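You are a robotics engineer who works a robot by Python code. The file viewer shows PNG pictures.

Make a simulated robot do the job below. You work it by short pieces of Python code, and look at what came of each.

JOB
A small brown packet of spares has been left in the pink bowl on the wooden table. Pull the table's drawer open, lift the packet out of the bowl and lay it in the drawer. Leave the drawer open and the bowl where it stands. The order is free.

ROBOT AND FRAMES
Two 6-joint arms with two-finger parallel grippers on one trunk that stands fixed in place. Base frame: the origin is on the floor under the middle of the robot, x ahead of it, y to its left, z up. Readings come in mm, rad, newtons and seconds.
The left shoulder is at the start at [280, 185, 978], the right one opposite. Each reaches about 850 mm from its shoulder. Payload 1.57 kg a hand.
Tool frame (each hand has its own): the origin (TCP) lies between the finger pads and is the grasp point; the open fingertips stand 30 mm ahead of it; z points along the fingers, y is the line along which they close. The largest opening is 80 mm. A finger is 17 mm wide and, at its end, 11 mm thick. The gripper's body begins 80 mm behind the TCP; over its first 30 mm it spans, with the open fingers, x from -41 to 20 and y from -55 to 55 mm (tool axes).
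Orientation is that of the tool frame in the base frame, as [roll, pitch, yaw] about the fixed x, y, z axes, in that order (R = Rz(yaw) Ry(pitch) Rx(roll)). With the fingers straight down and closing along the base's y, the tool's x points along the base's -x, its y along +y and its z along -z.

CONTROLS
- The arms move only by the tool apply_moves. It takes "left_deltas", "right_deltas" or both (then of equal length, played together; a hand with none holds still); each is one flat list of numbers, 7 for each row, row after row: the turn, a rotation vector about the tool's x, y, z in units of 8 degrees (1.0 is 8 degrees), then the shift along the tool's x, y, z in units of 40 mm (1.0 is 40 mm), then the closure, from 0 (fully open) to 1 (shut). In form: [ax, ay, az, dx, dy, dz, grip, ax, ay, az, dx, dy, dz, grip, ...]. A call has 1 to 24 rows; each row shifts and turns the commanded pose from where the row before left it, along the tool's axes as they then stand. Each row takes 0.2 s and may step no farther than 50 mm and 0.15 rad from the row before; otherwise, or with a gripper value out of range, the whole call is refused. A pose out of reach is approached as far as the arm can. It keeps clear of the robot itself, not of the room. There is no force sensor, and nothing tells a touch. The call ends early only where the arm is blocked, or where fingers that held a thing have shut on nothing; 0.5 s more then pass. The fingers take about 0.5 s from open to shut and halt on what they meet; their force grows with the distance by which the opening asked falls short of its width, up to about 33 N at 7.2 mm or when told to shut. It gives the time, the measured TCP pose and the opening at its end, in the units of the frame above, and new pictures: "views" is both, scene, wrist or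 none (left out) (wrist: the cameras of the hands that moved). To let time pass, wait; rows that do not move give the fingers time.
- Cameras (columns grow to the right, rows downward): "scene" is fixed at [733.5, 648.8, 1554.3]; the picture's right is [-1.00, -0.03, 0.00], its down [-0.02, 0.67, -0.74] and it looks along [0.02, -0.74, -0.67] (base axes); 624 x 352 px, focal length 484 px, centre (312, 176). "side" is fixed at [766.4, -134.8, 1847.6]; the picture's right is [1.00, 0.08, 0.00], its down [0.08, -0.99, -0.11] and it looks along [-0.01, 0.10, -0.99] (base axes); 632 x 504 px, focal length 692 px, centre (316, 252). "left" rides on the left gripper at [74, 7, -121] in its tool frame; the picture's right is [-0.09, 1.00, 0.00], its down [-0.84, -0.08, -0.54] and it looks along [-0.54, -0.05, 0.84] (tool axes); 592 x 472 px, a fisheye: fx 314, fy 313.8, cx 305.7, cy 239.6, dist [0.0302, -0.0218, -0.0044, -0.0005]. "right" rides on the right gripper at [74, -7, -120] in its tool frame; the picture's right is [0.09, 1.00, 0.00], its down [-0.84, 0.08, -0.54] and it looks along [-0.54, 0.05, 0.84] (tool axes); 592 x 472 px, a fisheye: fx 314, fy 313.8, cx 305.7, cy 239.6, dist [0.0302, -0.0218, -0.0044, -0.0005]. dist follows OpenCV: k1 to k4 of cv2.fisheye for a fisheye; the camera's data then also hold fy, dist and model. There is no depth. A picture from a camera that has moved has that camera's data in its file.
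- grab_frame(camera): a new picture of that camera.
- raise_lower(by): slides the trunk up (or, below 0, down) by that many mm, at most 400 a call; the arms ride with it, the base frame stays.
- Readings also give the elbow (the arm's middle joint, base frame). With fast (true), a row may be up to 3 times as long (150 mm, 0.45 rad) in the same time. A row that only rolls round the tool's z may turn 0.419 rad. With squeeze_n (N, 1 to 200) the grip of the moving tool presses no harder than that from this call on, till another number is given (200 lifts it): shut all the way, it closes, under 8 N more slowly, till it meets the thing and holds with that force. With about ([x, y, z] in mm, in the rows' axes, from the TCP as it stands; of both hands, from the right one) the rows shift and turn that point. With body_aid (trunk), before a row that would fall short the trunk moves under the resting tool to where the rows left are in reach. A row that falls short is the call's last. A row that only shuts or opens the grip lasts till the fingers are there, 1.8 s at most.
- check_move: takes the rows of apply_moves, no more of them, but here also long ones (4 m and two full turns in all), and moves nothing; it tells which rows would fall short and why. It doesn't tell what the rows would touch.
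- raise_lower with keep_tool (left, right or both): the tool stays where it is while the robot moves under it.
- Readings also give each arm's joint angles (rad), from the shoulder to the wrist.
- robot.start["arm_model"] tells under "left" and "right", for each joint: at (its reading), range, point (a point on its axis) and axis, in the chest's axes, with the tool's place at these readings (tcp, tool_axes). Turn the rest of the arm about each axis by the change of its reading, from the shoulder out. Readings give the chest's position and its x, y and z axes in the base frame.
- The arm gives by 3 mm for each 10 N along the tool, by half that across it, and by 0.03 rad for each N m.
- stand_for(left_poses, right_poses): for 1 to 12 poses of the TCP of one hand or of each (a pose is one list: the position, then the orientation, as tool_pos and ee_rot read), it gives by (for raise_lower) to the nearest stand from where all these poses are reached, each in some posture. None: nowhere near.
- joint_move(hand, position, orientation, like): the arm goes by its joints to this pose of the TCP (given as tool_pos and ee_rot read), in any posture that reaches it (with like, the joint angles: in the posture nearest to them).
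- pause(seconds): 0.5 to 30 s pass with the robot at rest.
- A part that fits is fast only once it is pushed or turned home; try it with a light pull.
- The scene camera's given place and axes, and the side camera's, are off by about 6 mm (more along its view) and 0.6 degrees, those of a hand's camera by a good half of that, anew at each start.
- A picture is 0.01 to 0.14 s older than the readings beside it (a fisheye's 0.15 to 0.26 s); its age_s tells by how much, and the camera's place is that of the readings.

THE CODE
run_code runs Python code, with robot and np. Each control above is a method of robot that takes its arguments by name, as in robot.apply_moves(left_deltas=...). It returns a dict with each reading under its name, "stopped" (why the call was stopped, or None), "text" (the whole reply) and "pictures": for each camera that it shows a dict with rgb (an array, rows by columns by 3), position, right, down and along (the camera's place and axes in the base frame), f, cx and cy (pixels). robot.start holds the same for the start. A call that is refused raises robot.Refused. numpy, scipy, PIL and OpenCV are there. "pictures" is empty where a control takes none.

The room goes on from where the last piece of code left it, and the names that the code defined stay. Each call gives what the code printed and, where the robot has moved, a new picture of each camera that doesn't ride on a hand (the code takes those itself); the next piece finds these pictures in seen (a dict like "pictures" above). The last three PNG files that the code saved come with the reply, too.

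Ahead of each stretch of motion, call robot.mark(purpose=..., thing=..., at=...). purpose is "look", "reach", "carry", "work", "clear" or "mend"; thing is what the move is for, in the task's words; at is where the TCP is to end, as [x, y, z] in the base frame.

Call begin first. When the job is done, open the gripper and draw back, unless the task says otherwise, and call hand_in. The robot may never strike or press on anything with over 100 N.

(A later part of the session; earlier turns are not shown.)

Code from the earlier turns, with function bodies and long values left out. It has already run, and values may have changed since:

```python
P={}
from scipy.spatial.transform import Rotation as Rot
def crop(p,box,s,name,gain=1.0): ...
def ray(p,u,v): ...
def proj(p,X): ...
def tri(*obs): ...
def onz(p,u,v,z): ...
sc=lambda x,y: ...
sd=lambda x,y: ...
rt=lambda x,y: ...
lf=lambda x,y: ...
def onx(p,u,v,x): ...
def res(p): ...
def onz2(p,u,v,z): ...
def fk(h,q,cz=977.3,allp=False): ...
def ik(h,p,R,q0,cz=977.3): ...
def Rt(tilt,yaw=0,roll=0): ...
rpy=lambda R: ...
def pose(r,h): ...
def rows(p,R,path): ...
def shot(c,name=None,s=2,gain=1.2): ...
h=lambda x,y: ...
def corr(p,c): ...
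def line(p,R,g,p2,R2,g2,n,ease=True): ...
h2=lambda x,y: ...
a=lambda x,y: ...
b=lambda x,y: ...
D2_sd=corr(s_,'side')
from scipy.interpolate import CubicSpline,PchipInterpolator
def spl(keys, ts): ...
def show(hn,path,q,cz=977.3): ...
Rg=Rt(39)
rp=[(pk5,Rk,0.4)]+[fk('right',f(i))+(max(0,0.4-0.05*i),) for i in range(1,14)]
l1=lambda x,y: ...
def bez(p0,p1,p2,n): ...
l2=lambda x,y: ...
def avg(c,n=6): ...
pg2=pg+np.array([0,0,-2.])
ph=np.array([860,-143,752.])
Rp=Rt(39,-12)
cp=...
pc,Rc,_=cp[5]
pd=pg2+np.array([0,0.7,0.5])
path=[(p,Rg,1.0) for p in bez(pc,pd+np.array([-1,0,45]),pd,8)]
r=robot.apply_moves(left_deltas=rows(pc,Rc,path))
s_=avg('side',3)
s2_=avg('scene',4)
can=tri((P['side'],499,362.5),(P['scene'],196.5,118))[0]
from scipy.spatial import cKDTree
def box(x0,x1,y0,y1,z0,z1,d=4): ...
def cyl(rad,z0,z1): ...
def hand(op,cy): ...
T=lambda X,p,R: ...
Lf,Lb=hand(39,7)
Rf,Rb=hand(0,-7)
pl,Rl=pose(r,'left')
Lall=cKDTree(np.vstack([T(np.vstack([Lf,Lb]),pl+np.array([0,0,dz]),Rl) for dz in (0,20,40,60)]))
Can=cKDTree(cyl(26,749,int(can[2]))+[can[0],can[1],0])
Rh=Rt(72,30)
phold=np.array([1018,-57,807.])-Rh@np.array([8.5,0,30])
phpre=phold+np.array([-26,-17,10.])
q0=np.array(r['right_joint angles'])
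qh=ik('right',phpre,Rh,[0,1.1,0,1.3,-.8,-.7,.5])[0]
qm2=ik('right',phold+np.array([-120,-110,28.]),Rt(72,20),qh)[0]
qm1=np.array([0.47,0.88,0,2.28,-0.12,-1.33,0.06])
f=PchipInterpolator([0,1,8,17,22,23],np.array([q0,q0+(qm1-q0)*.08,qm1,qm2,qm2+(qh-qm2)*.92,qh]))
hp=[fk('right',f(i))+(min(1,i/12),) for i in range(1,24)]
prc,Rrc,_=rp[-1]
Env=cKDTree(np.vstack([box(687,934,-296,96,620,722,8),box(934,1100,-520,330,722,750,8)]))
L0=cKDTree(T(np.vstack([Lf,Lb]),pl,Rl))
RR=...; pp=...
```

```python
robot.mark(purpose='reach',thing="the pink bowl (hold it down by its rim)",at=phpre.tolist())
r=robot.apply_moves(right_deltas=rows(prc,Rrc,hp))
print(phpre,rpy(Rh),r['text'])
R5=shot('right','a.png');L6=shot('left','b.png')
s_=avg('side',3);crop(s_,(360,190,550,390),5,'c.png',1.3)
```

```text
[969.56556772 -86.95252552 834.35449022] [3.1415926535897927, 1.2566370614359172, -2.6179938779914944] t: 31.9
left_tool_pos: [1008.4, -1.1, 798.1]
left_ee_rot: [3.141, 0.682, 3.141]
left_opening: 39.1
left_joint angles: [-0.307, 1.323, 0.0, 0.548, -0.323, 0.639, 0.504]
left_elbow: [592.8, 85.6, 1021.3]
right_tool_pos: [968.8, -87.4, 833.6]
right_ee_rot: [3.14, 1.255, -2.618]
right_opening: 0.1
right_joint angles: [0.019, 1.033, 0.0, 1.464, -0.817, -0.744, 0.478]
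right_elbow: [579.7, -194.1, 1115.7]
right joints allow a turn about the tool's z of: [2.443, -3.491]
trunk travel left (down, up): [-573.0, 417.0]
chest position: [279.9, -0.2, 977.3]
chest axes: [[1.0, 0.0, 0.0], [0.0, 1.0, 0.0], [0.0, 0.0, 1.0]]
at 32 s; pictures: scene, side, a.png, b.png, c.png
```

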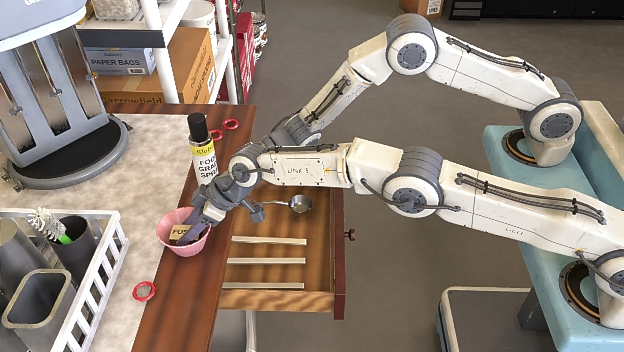

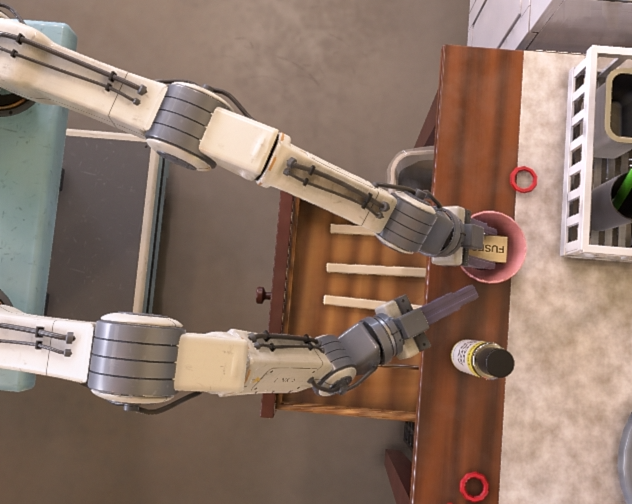

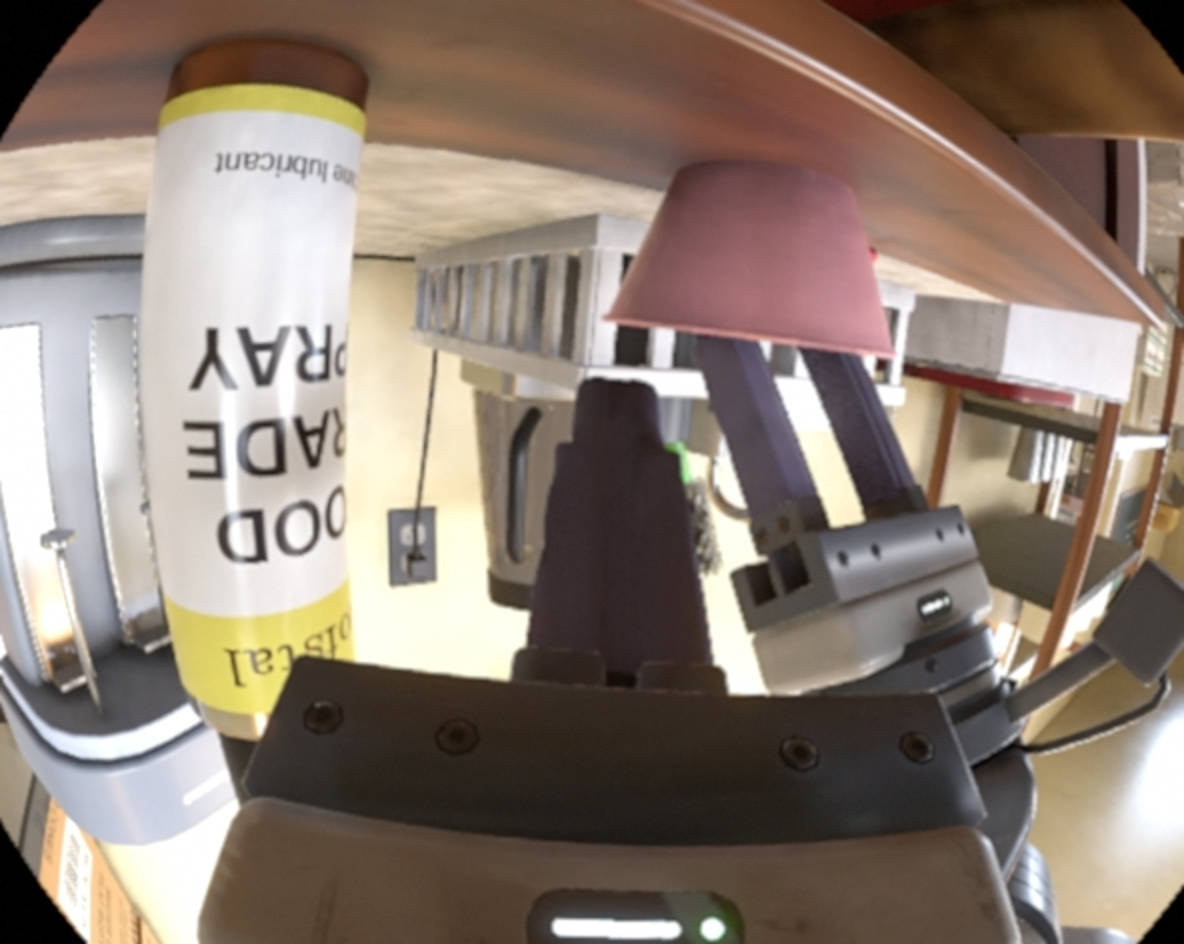

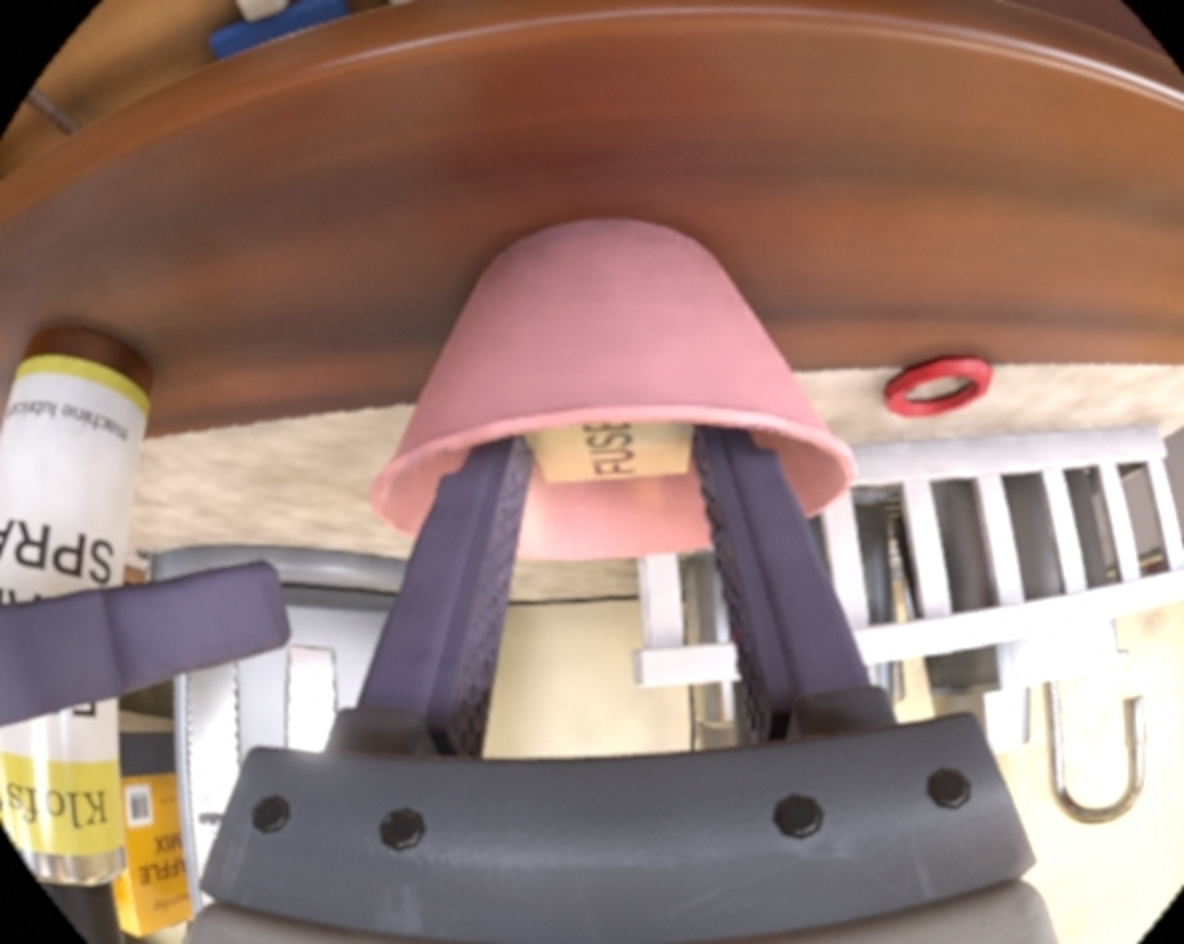

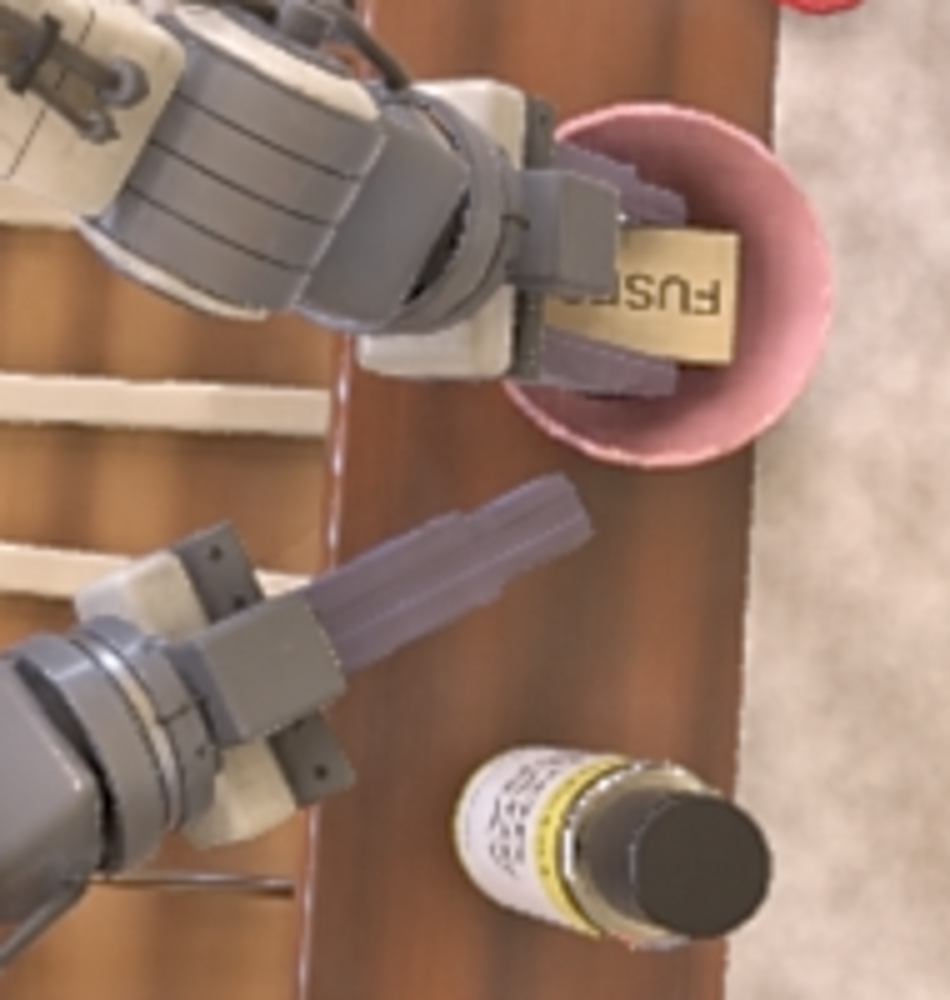

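```python
pr,Rr=pose(r,'right')
tipl=pr+Rr@np.array([8.5,0,30]);print(tipl,2*proj(R5,tipl),R5['position'])
o,d=ray(R5,618/2,379/2);print('tip seen',o+d*np.linalg.norm(tipl-o))
for u in [(610,320),(660,329),(750,341),(850,353),(892,357)]:
    o,d=ray(R5,u[0]/2,u[1]/2)
    ts=np.arange(100,300,.5);X=o+ts[:,None]*d;e=np.abs(np.linalg.norm(X[:,:2]-[1018,-2.5],axis=1)-55.5)
    i=np.argmax(e<max(0.6,e.min()+.1));print(u,X[i].round(1),e.min().round(1))
o,d=ray(R5,765/2,160/2);X=o+ts[:,None]*d;i=np.argmax(np.linalg.norm(X[:,:2]-[1018,-2.5],axis=1)<32);print('base',X[i])
```

```text
[991.18595648 -74.42047381 816.20313671] [613.76791106 375.98820785] [ 852.8 -162.2  801.1]
tip seen [990.50252899 -73.47320987 816.8985167 ]
(610, 320) [1021.4  -58.5  801.9] 0.0
(660, 329) [999.3 -55.1 803.1] 0.1
(750, 341) [977.2 -40.6 803.5] 0.2
(850, 353) [963.2 -13.7 803.2] 0.1
(892, 357) [963.    8.3 802.6] 0.0
base [994.86521522 -24.23128734 746.21503893]
at 32 s; pictures: none, as the robot has not moved
```

```python
phold=np.array([1017.5,-54.5,804.])-Rh@np.array([8.5,0,30])
prc,Rrc,_=hp[-1]
path=[(p,Rh,1.0) for p in bez(prc,phold+np.array([-3,-2,10]),phold,5)]
robot.mark(purpose='reach',thing="the pink bowl (hold it down by its rim)",at=phold.tolist())
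r=robot.apply_moves(right_deltas=rows(prc,Rrc,path))
pr,Rr=pose(r,'right');print(r['stopped'],pr+Rr@np.array([8.5,0,30]),r['left_tool_pos'])
R6=shot('right');crop(R6,(230,60,500,260),4,'a.png',1.3)
if r['stopped'] is None and np.linalg.norm(pr-phold)<4:
    pu=pd+np.array([0,0,20.])
    robot.mark(purpose='work',thing="the brown packet of spares (lift it out of the bowl)",at=pu.tolist())
    r=robot.apply_moves(left_deltas=rows(pd,Rg,line(pd,Rg,1,pu,Rg,1,6)),squeeze_n=24)
    print(r['text'])
R7=shot('right');crop(R7,(230,60,500,260),4,'b.png',1.3)
L7=shot('left','c.png')
```

```text
None [1018.20099248  -54.07715208  803.65494399] [1008.5, -1.1, 798.1]
t: 35.0
left_tool_pos: [1010.5, -1.1, 817.3]
left_ee_rot: [3.139, 0.681, 3.141]
left_opening: 39.3
left_joint angles: [-0.305, 1.299, 0.0, 0.532, -0.307, 0.675, 0.483]
left_elbow: [591.7, 84.9, 1033.2]
right_tool_pos: [995.9, -67.0, 821.1]
right_ee_rot: [3.14, 1.257, -2.618]
right_opening: 0.1
right_joint angles: [-0.019, 1.122, 0.0, 1.304, -0.826, -0.677, 0.532]
right_elbow: [589.6, -179.7, 1088.2]
left joints allow a turn about the tool's z of: [3.491, -2.443]
trunk travel left (down, up): [-573.0, 417.0]
chest position: [280.0, -0.2, 977.2]
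chest axes: [[1.0, 0.0, -0.0001], [0.0, 1.0, 0.0], [0.0001, 0.0, 1.0]]
at 35 s; pictures: scene, side, a.png, b.png, c.png
```

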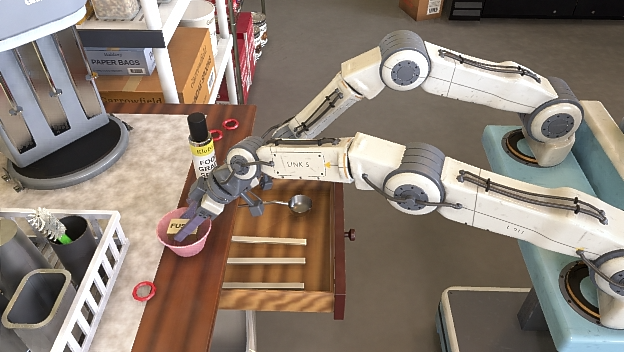

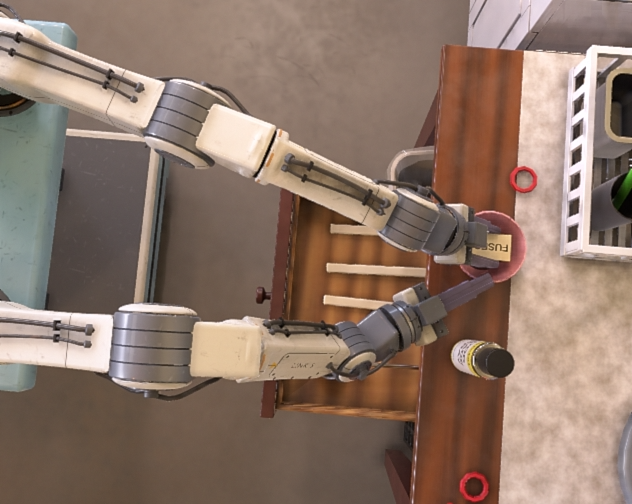

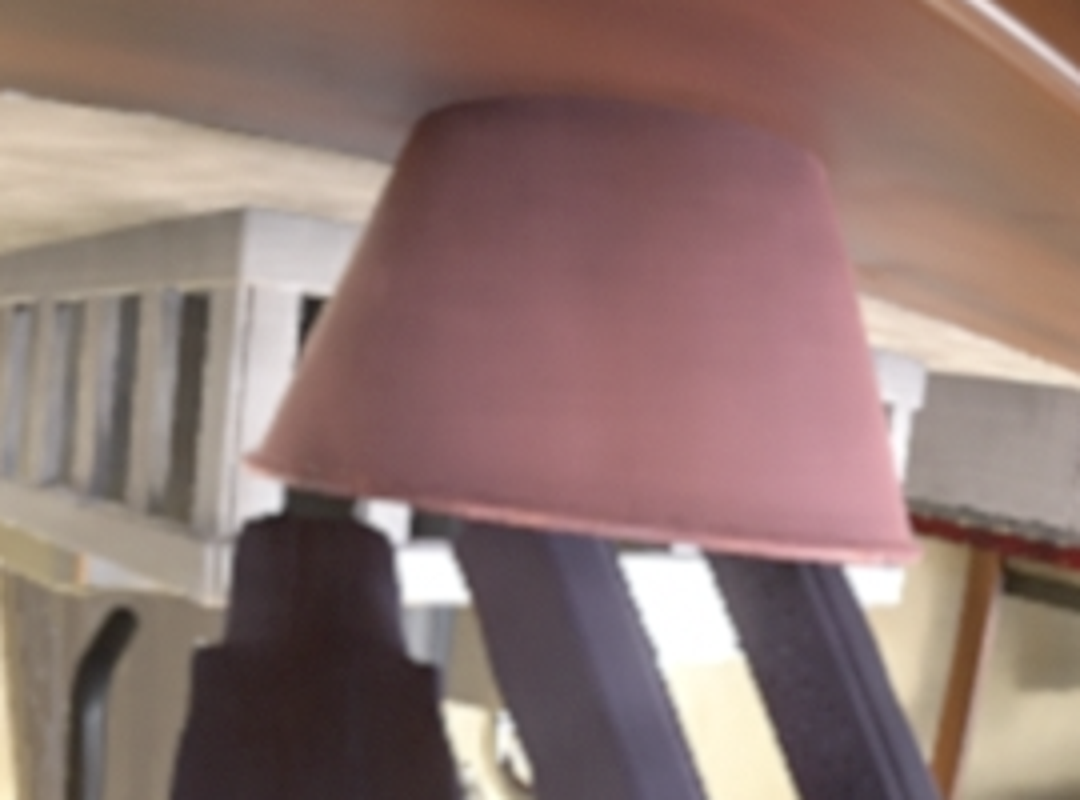

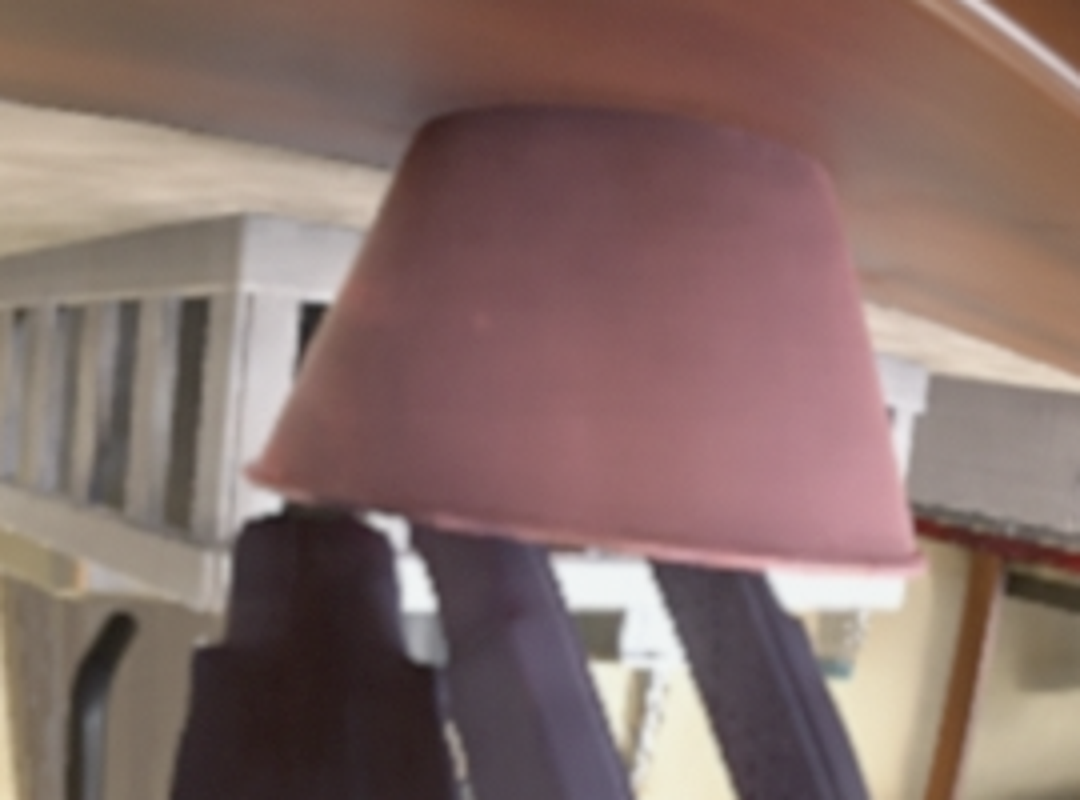

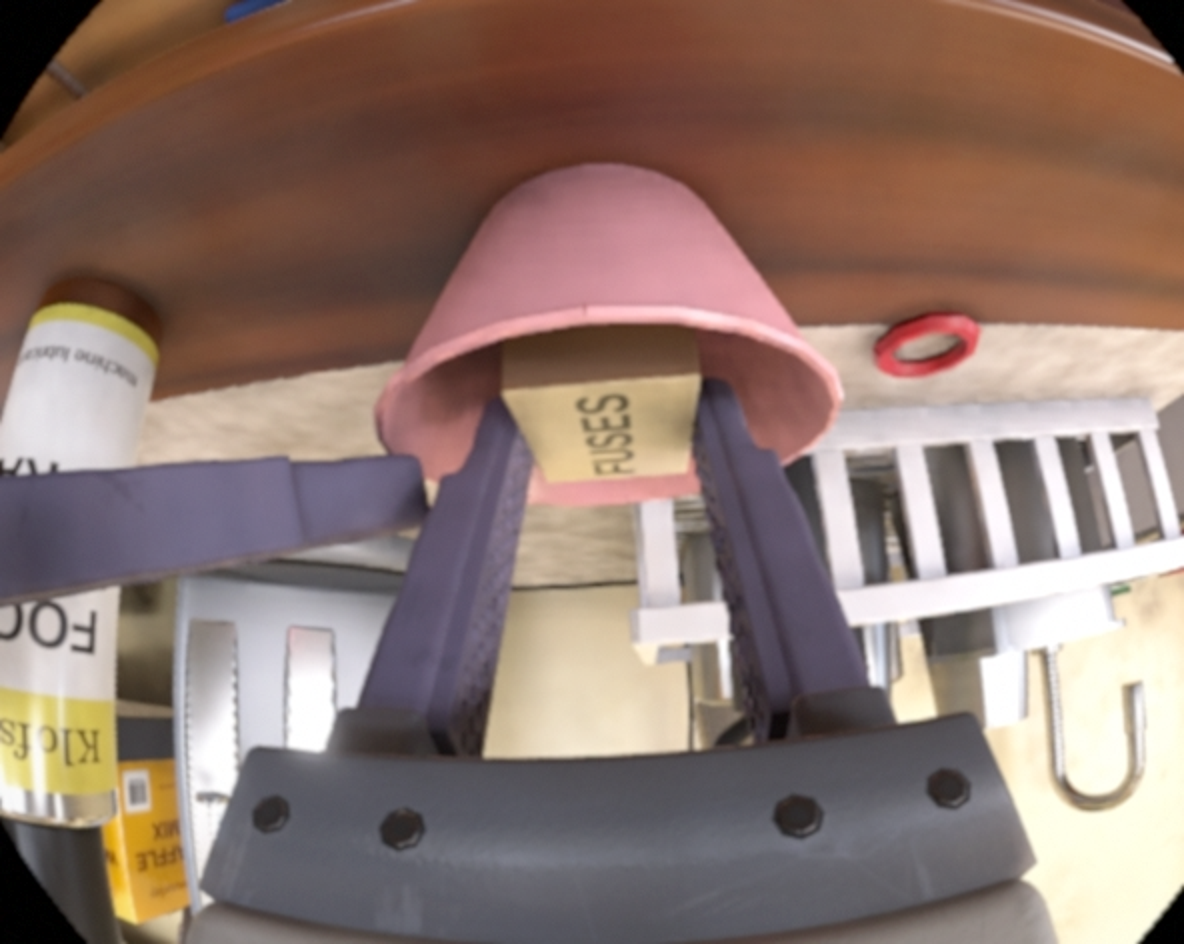

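```python
qh0=ik('right',phold,Rh,r['right_joint angles'])[0]
qend=np.array([0.62,0.80,0,2.33,-0.05,-1.28,0.03])
f=PchipInterpolator([0,2,7,17,19],np.array([qh0,qh,qm2,qm2+(qend-qm2)*.92,qend]))
N=22
rp2=[fk('right',f(min(i,19)))+(float(np.clip(1-(i-8)/10,0,1)),) for i in range(1,N+1)]
cp2=spl([[*pu,39,0,1],[1008,-1.7,828,39,0,1],[1003,-1.7,862,39,0,1],[978,-6,880,39,-1,1],[905,-66,862,39,-6,1],[866,-130,795,39,-11,1],[*ph,39,-12,1]],[0,2,6,9,14,19,22])
Bowl=cKDTree(np.array([[1018+rr*np.cos(t),-2+rr*np.sin(t),z] for t in np.linspace(0,6.28,120) for rr,z in ((54,803),(50,795),(46,785))]))
Pk=(box(989,1049,-22,19,752,785)-pg2-[0,0,1.7])@Rg
pp,RR,pq=phold,Rh,pu
for (p,R,g),(p2,R2_,_) in zip(rp2,cp2):
    X=T(np.vstack(hand(80*(1-g),-7)),p,R);Y=T(np.vstack([Lf,Lb,Pk]),p2,R2_)
    print(p.round(),p2.round(),'step %.0f %.3f %.0f'%(np.linalg.norm(p-pp),Rot.from_matrix(RR.T@R).magnitude(),np.linalg.norm(p2-pq)),'env %.0f left %.0f can %.0f bowl %.0f | L bowl %.0f can %.0f'%(Env.query(X)[0].min(),cKDTree(Y).query(X)[0].min(),Can.query(X)[0].min(),Bowl.query(X)[0].min(),Bowl.query(Y)[0].min(),Can.query(Y)[0].min()));pp,RR,pq=p,R,p2
print(robot.check_move(right_deltas=rows(phold,Rh,rp2),left_deltas=rows(pu,Rg,cp2))['text'])
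```

```text
[983. -76. 829.] [1009.   -2.  821.] step 16 0.002 6 env 46 left 15 can 33 bowl 8 | L bowl 9 can 98
[970. -87. 834.] [1008.   -2.  828.] step 18 0.002 7 env 52 left 26 can 45 bowl 21 | L bowl 9 can 99
[ 952. -101.  841.] [1007.   -2.  836.] step 23 0.011 8 env 58 left 42 can 43 bowl 42 | L bowl 11 can 99
[ 932. -118.  848.] [1006.   -2.  845.] step 28 0.024 9 env 66 left 64 can 41 bowl 68 | L bowl 13 can 99
[ 911. -137.  854.] [1005.   -2.  854.] step 29 0.037 9 env 72 left 83 can 42 bowl 97 | L bowl 16 can 99
[ 891. -158.  856.] [1003.   -2.  862.] step 29 0.048 8 env 74 left 107 can 53 bowl 125 | L bowl 19 can 100
[ 876. -180.  852.] [998.  -2. 870.] step 27 0.057 9 env 70 left 134 can 68 bowl 149 | L bowl 24 can 101
[ 864. -205.  846.] [989.  -4. 877.] step 28 0.068 12 env 63 left 162 can 86 bowl 174 | L bowl 29 can 103
[ 852. -233.  841.] [978.  -6. 880.] step 31 0.082 11 env 57 left 187 can 104 bowl 201 | L bowl 32 can 104
[ 840. -265.  837.] [965. -12. 879.] step 34 0.092 14 env 53 left 210 can 126 bowl 231 | L bowl 32 can 100
[ 827. -298.  835.] [950. -23. 876.] step 36 0.098 19 env 51 left 227 can 153 bowl 264 | L bowl 29 can 92
[ 812. -331.  833.] [933. -37. 872.] step 37 0.101 22 env 52 left 237 can 183 bowl 298 | L bowl 25 can 84
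[ 796. -364.  832.] [917. -52. 868.] step 36 0.100 22 env 62 left 245 can 215 bowl 332 | L bowl 24 can 79
[ 778. -393.  832.] [905. -66. 862.] step 35 0.095 19 env 77 left 252 can 246 bowl 364 | L bowl 34 can 73
[ 760. -420.  831.] [895. -80. 854.] step 32 0.087 19 env 93 left 251 can 275 bowl 393 | L bowl 48 can 70
[ 743. -441.  830.] [885. -94. 841.] step 27 0.075 22 env 109 left 246 can 300 bowl 418 | L bowl 65 can 68
[ 728. -457.  829.] [ 877. -109.  826.] step 22 0.059 23 env 122 left 238 can 319 bowl 435 | L bowl 81 can 69
[ 716. -468.  829.] [ 870. -121.  810.] step 16 0.044 21 env 132 left 228 can 332 bowl 447 | L bowl 95 can 72
[ 706. -476.  828.] [ 866. -130.  795.] step 13 0.034 18 env 139 left 221 can 346 bowl 459 | L bowl 106 can 75
[ 706. -476.  828.] [ 863. -136.  781.] step 0 0.000 16 env 139 left 213 can 346 bowl 459 | L bowl 115 can 77
[ 706. -476.  828.] [ 861. -140.  767.] step 0 0.000 15 env 139 left 207 can 346 bowl 459 | L bowl 125 can 78
[ 706. -476.  828.] [ 860. -143.  752.] step 0 0.000 15 env 139 left 204 can 346 bowl 459 | L bowl 133 can 79
every row is in reach
at 35 s; pictures: scene, side
```

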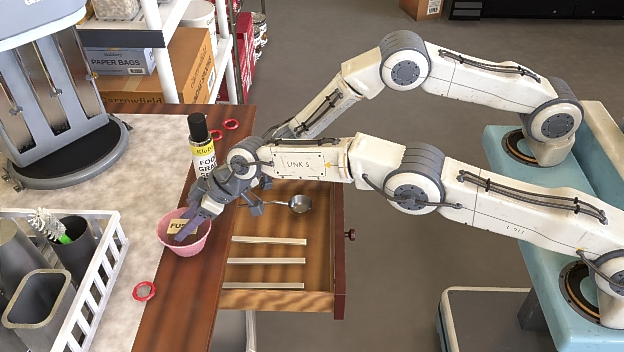

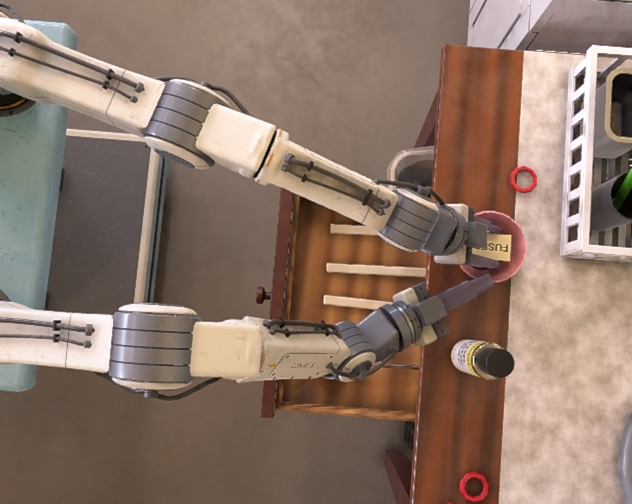

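```python
robot.mark(purpose='carry',thing="the brown packet of spares",at=ph.tolist())
r=robot.apply_moves(right_deltas=rows(phold,Rh,rp2),left_deltas=rows(pu,Rg,cp2))
print(r['text'])
L8=shot('left','a.png')
s_=avg('side',3);crop(s_,(280,200,540,420),4,'b.png',1.3)
s2_=avg('scene',4);crop(s2_,(140,140,360,300),5,'c.png',1.3)
```

```text
t: 39.8
left_tool_pos: [859.8, -144.5, 751.5]
left_ee_rot: [-3.136, 0.685, 2.938]
left_opening: 39.3
left_joint angles: [-0.595, 1.054, 0.0, 1.311, -1.084, 0.269, 1.377]
left_elbow: [530.7, 16.5, 1109.8]
right_tool_pos: [704.8, -478.3, 830.7]
right_ee_rot: [3.048, 1.289, 2.475]
right_opening: 79.8
right_joint angles: [0.628, 0.792, 0.0, 2.33, -0.063, -1.272, 0.028]
right_elbow: [488.4, -336.5, 1183.7]
left joints allow a turn about the tool's z of: [4.363, -1.571]
right joints allow a turn about the tool's z of: [2.967, -2.967]
trunk travel left (down, up): [-573.0, 417.0]
chest position: [280.0, -0.3, 977.3]
chest axes: [[1.0, 0.0, -0.0001], [0.0, 1.0, 0.0001], [0.0001, -0.0001, 1.0]]
at 40 s; pictures: scene, side, a.png, b.png, c.png
```

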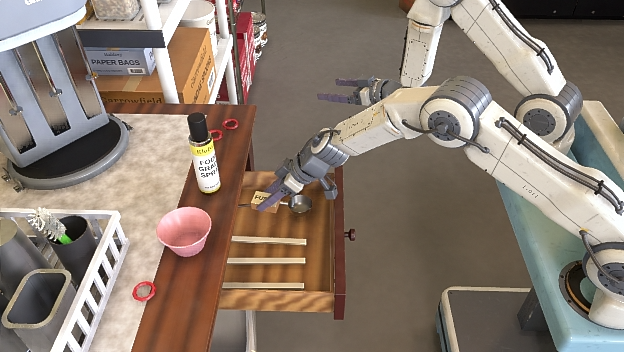

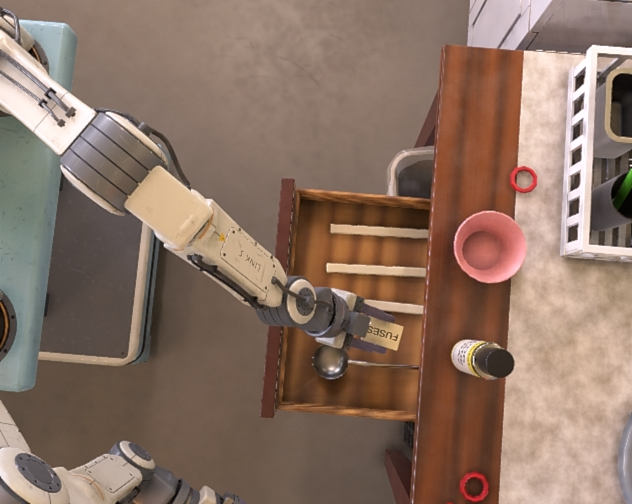

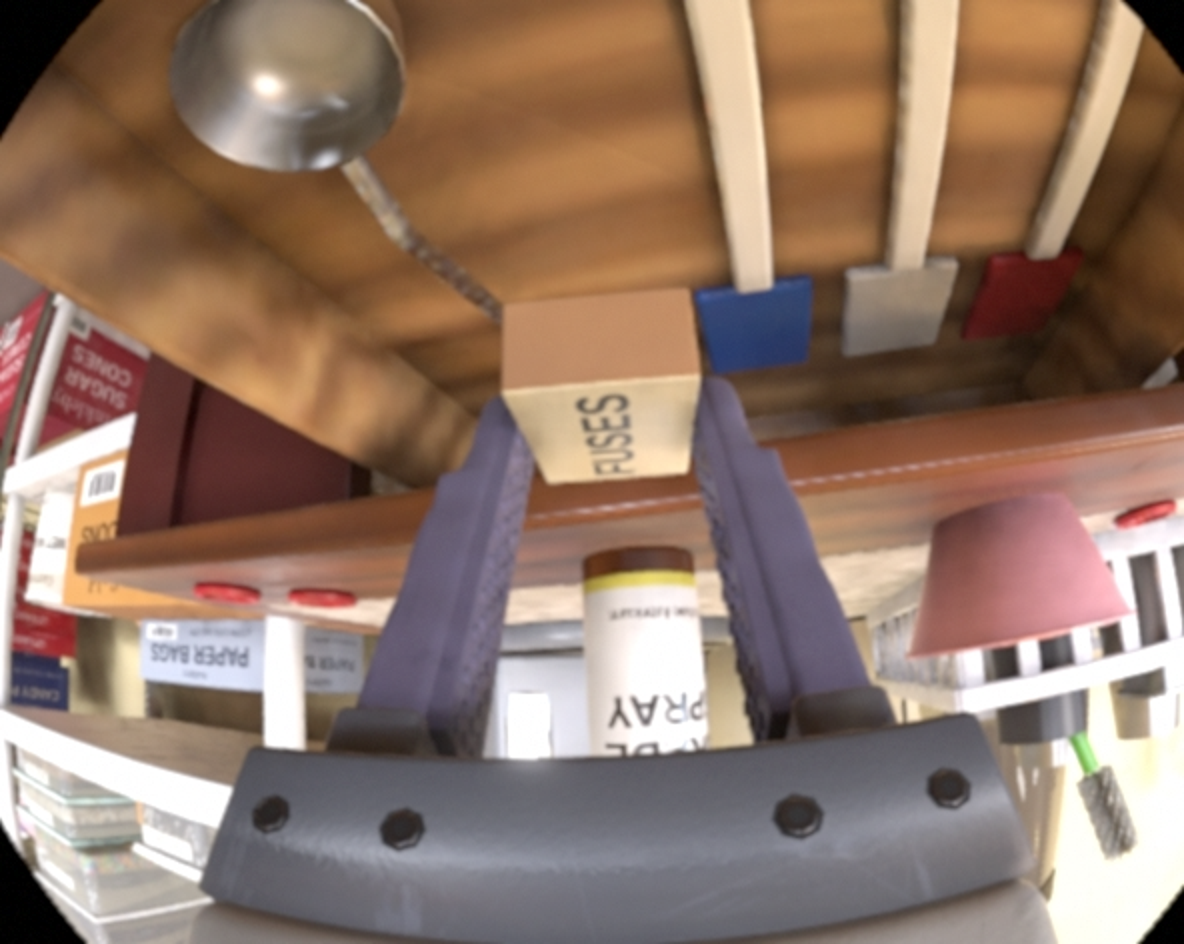

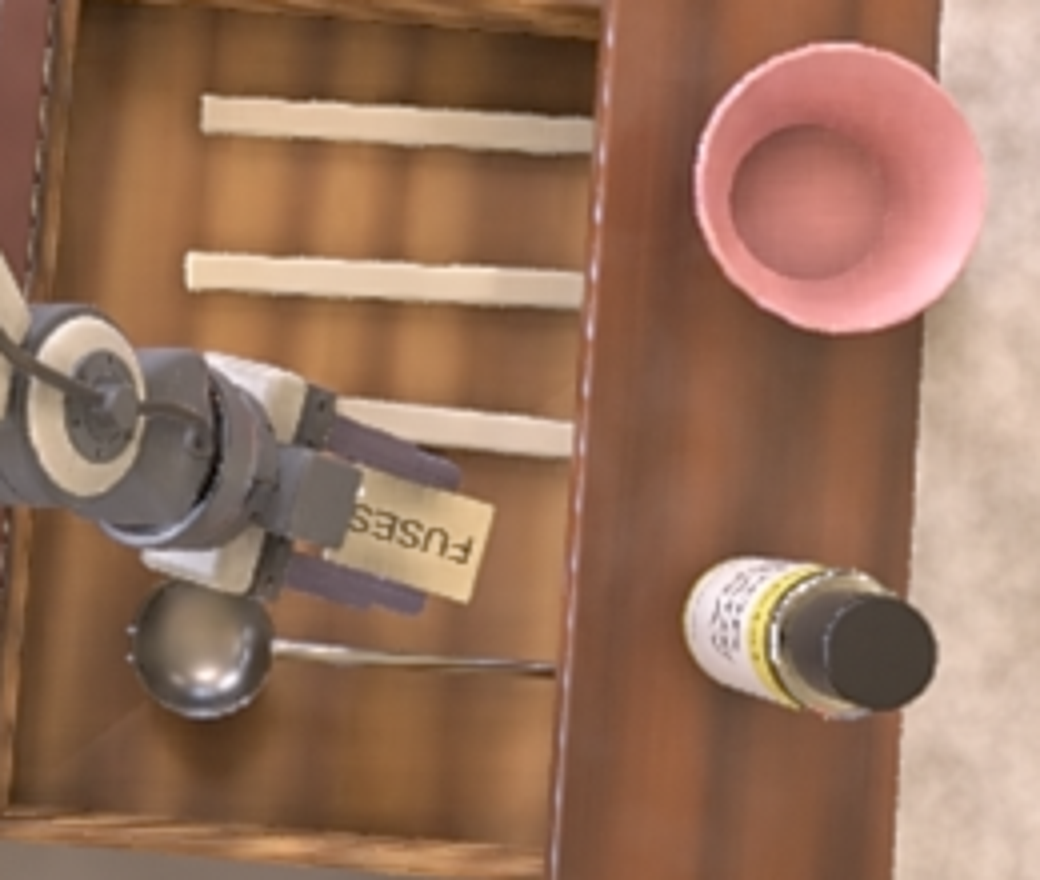

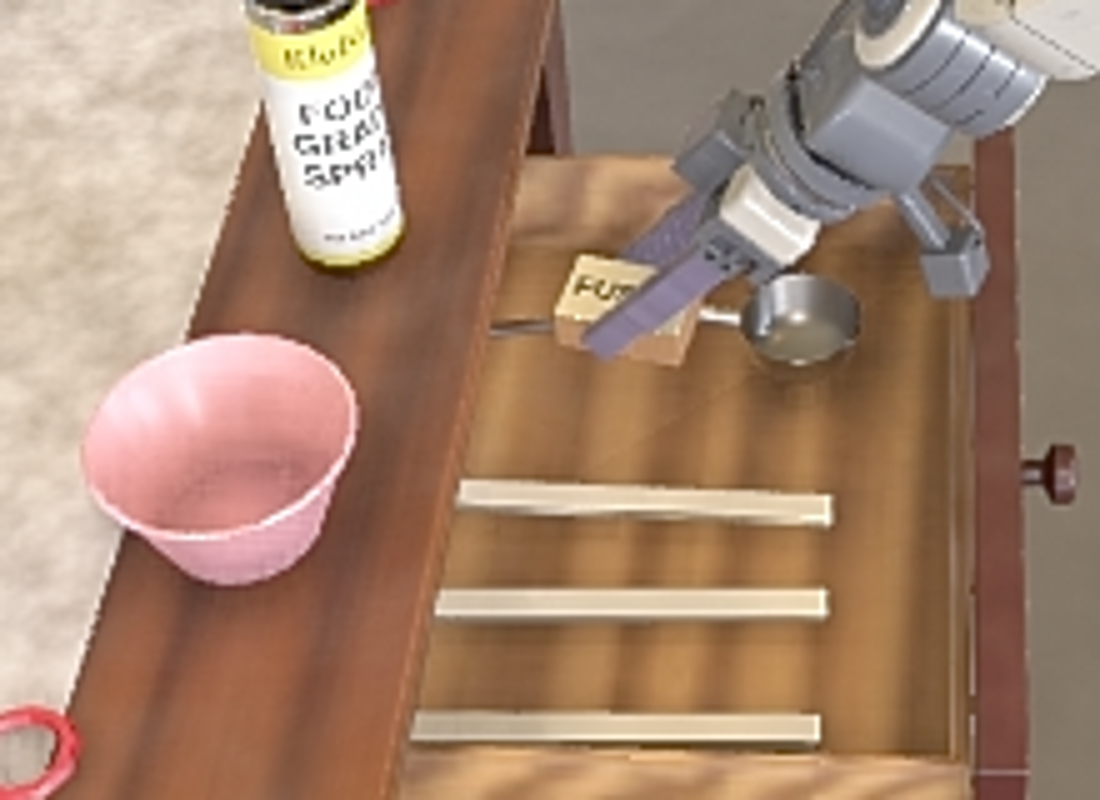

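```python
l8=lambda x,y:(L8,x/2,y/2)
pl,Rl=pose(r,'left')
H_sd=corr(s_,'side');H_sc=corr(s2_,'scene')
a=lambda x,y:(H_sd,280+x/4,200+y/4); b=lambda x,y:(H_sc,140+x/5,140+y/5)
print('far top',tri(l8(548,484),a(469,605)),tri(l8(688,473),a(496,506)),tri(a(496,506),b(554,311)))
def onplane(p,u,v,X,n):
    o,d=ray(p,u,v);return o+d*((X-o)@n)/(d@n)
ztop=739.5
A=onz2(*l8(502,389),ztop);B=onz2(*l8(700,372),ztop);print(A,B,np.linalg.norm(A-B))
n=np.array([np.cos(np.radians(-12)),np.sin(np.radians(-12)),0])
print('bottom',onplane(*l8(503,305),A,n),onplane(*l8(690,288),B,n),tri(l8(690,288),b(682,366)))
a2=lambda x,y:(D2_sd,240+x/4,170+y/4)
o,d1=ray(*a2(200,890));_,d2=ray(*a2(620,598));nn=np.cross(d1,d2)
print('floor diag',[onplane(*l8(*u),o,nn).round(1) for u in [(420,68),(550,117),(680,172)]])
print('wall foot',[onplane(*l8(*u),np.array([0,-275.,0]),np.array([0,1.,0])).round(1) for u in [(70,72),(130,128),(400,365)]])
o,d1=ray(*a(340,420));_,d2=ray(*a(572,440));nn=np.cross(d1,d2)
print('spatula top',[onplane(*l8(*u),o,nn).round(1) for u in [(722,0),(745,150),(755,280)]])
print('blade', tri(l8(697,291),l1(297,45)),tri(l8(811,277),l1(403,18)))
print('ladle handle',tri(l8(352,165),a(272,649)))
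print([onz(*a(*u),670) for u in [(272,641),(340,645),(450,657),(555,662)]],[onz(*a(*u),644) for u in [(450,449),(570,459)]])
crop(avg('left',4),(0,0,420,220),3,'a.png',1.3)
```

```text
far top (array([ 894.7, -173.1,  742.6]), [0.3, 0.3]) (array([ 902.8, -133.2,  742.4]), [0.0, 0.0]) (array([ 903.6, -133.1,  741.9]), [0.8, 0.8])
[ 838.65634057 -161.78242763  739.5       ] [ 846.72424322 -121.08803739  739.5       ] 41.48643695054934
bottom [ 838.59925794 -162.05098033  718.15920836] [ 846.7640145  -120.90092824  718.30948129] (array([ 844.7, -120.6,  719.7]), [0.1, 0.1])
floor diag [array([ 821.6, -185.7,  634.2]), array([ 856.3, -157.5,  633.4]), array([ 898.9, -123.2,  629.4])]
wall foot [array([ 750.6, -275. ,  642.5]), array([ 782.9, -275. ,  643.5]), array([ 956.8, -275. ,  649.2])]
spatula top [array([ 784.4, -103.1,  707.6]), array([ 832.2, -102.9,  693.6]), array([1016.1, -101.2,  602.4])]
blade (array([ 960.4, -129.3,  642.1]), [0.9, 0.9]) (array([962.6, -78.5, 642.2]), [0.0, 0.0])
ladle handle (array([ 821.5, -200.7,  671. ]), [0.6, 0.6])
[array([ 821.7, -197. ,  670. ]), array([ 850.3, -196.3,  670. ]), array([ 896.8, -197.5,  670. ]), array([ 940.9, -196. ,  670. ])] [array([ 893.4, -110.2,  644. ]), array([ 945.4, -110.3,  644. ])]
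at 40 s; pictures: a.png
```

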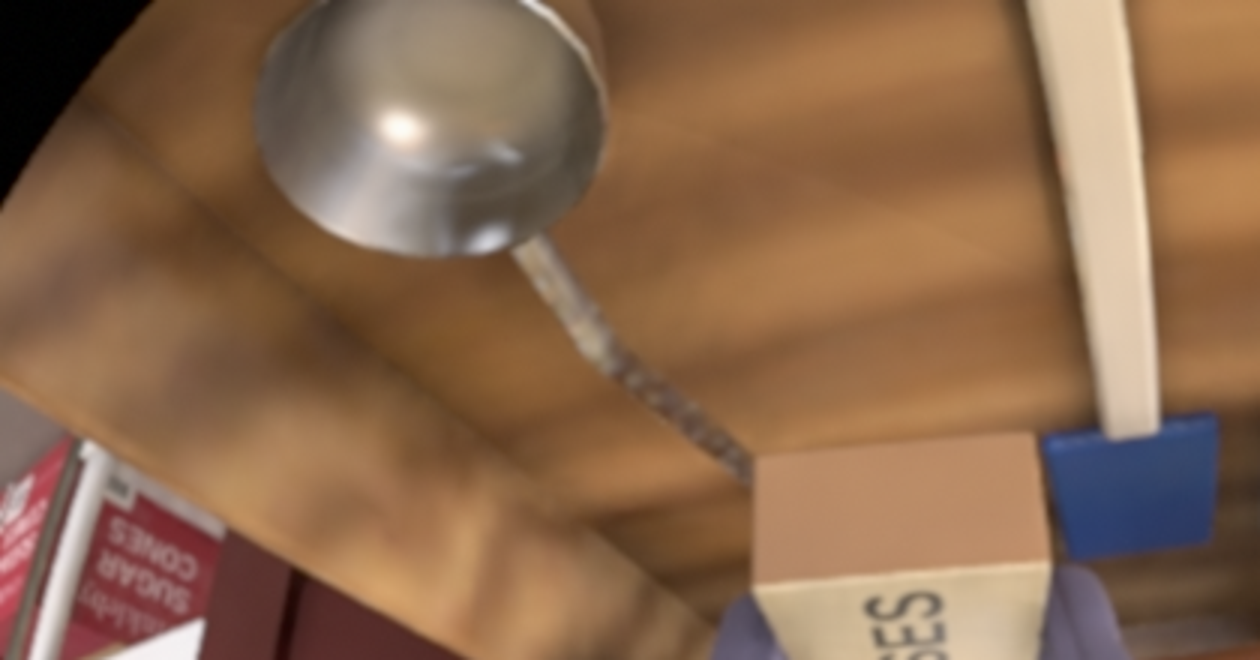

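```python
pf=np.array([885,-149,667.5])
path=[(p,Rp,1.0) for p in bez(ph,pf+np.array([0,0,35]),pf,9)]
print(robot.check_move(left_deltas=rows(ph,Rp,path))['text'])
robot.mark(purpose='carry',thing="the brown packet of spares",at=pf.tolist())
r=robot.apply_moves(left_deltas=rows(ph,Rp,path))
print(r['text'])
L9=shot('left','a.png')
s_=avg('side',3);crop(s_,(260,260,450,420),6,'b.png',1.3)
s2_=avg('scene',4);crop(s2_,(220,160,360,270),8,'c.png',1.3)
```

```text
every row is in reach
t: 42.1
left_tool_pos: [884.1, -147.8, 674.0]
left_ee_rot: [-3.138, 0.69, 2.935]
left_opening: 39.3
left_joint angles: [-0.578, 1.3, 0.0, 1.068, -1.107, 0.255, 1.386]
left_elbow: [554.7, 6.8, 1030.2]
right_tool_pos: [704.5, -478.2, 830.9]
right_ee_rot: [3.045, 1.289, 2.476]
right_opening: 79.8
right_joint angles: [0.628, 0.794, 0.0, 2.33, -0.063, -1.272, 0.028]
right_elbow: [489.4, -336.6, 1182.2]
left joints allow a turn about the tool's z of: [4.363, -1.571]
trunk travel left (down, up): [-573.0, 417.0]
chest position: [279.6, -0.2, 977.6]
chest axes: [[1.0, 0.0, 0.0004], [0.0, 1.0, 0.0], [-0.0004, 0.0, 1.0]]
at 42 s; pictures: scene, side, a.png, b.png, c.png
```

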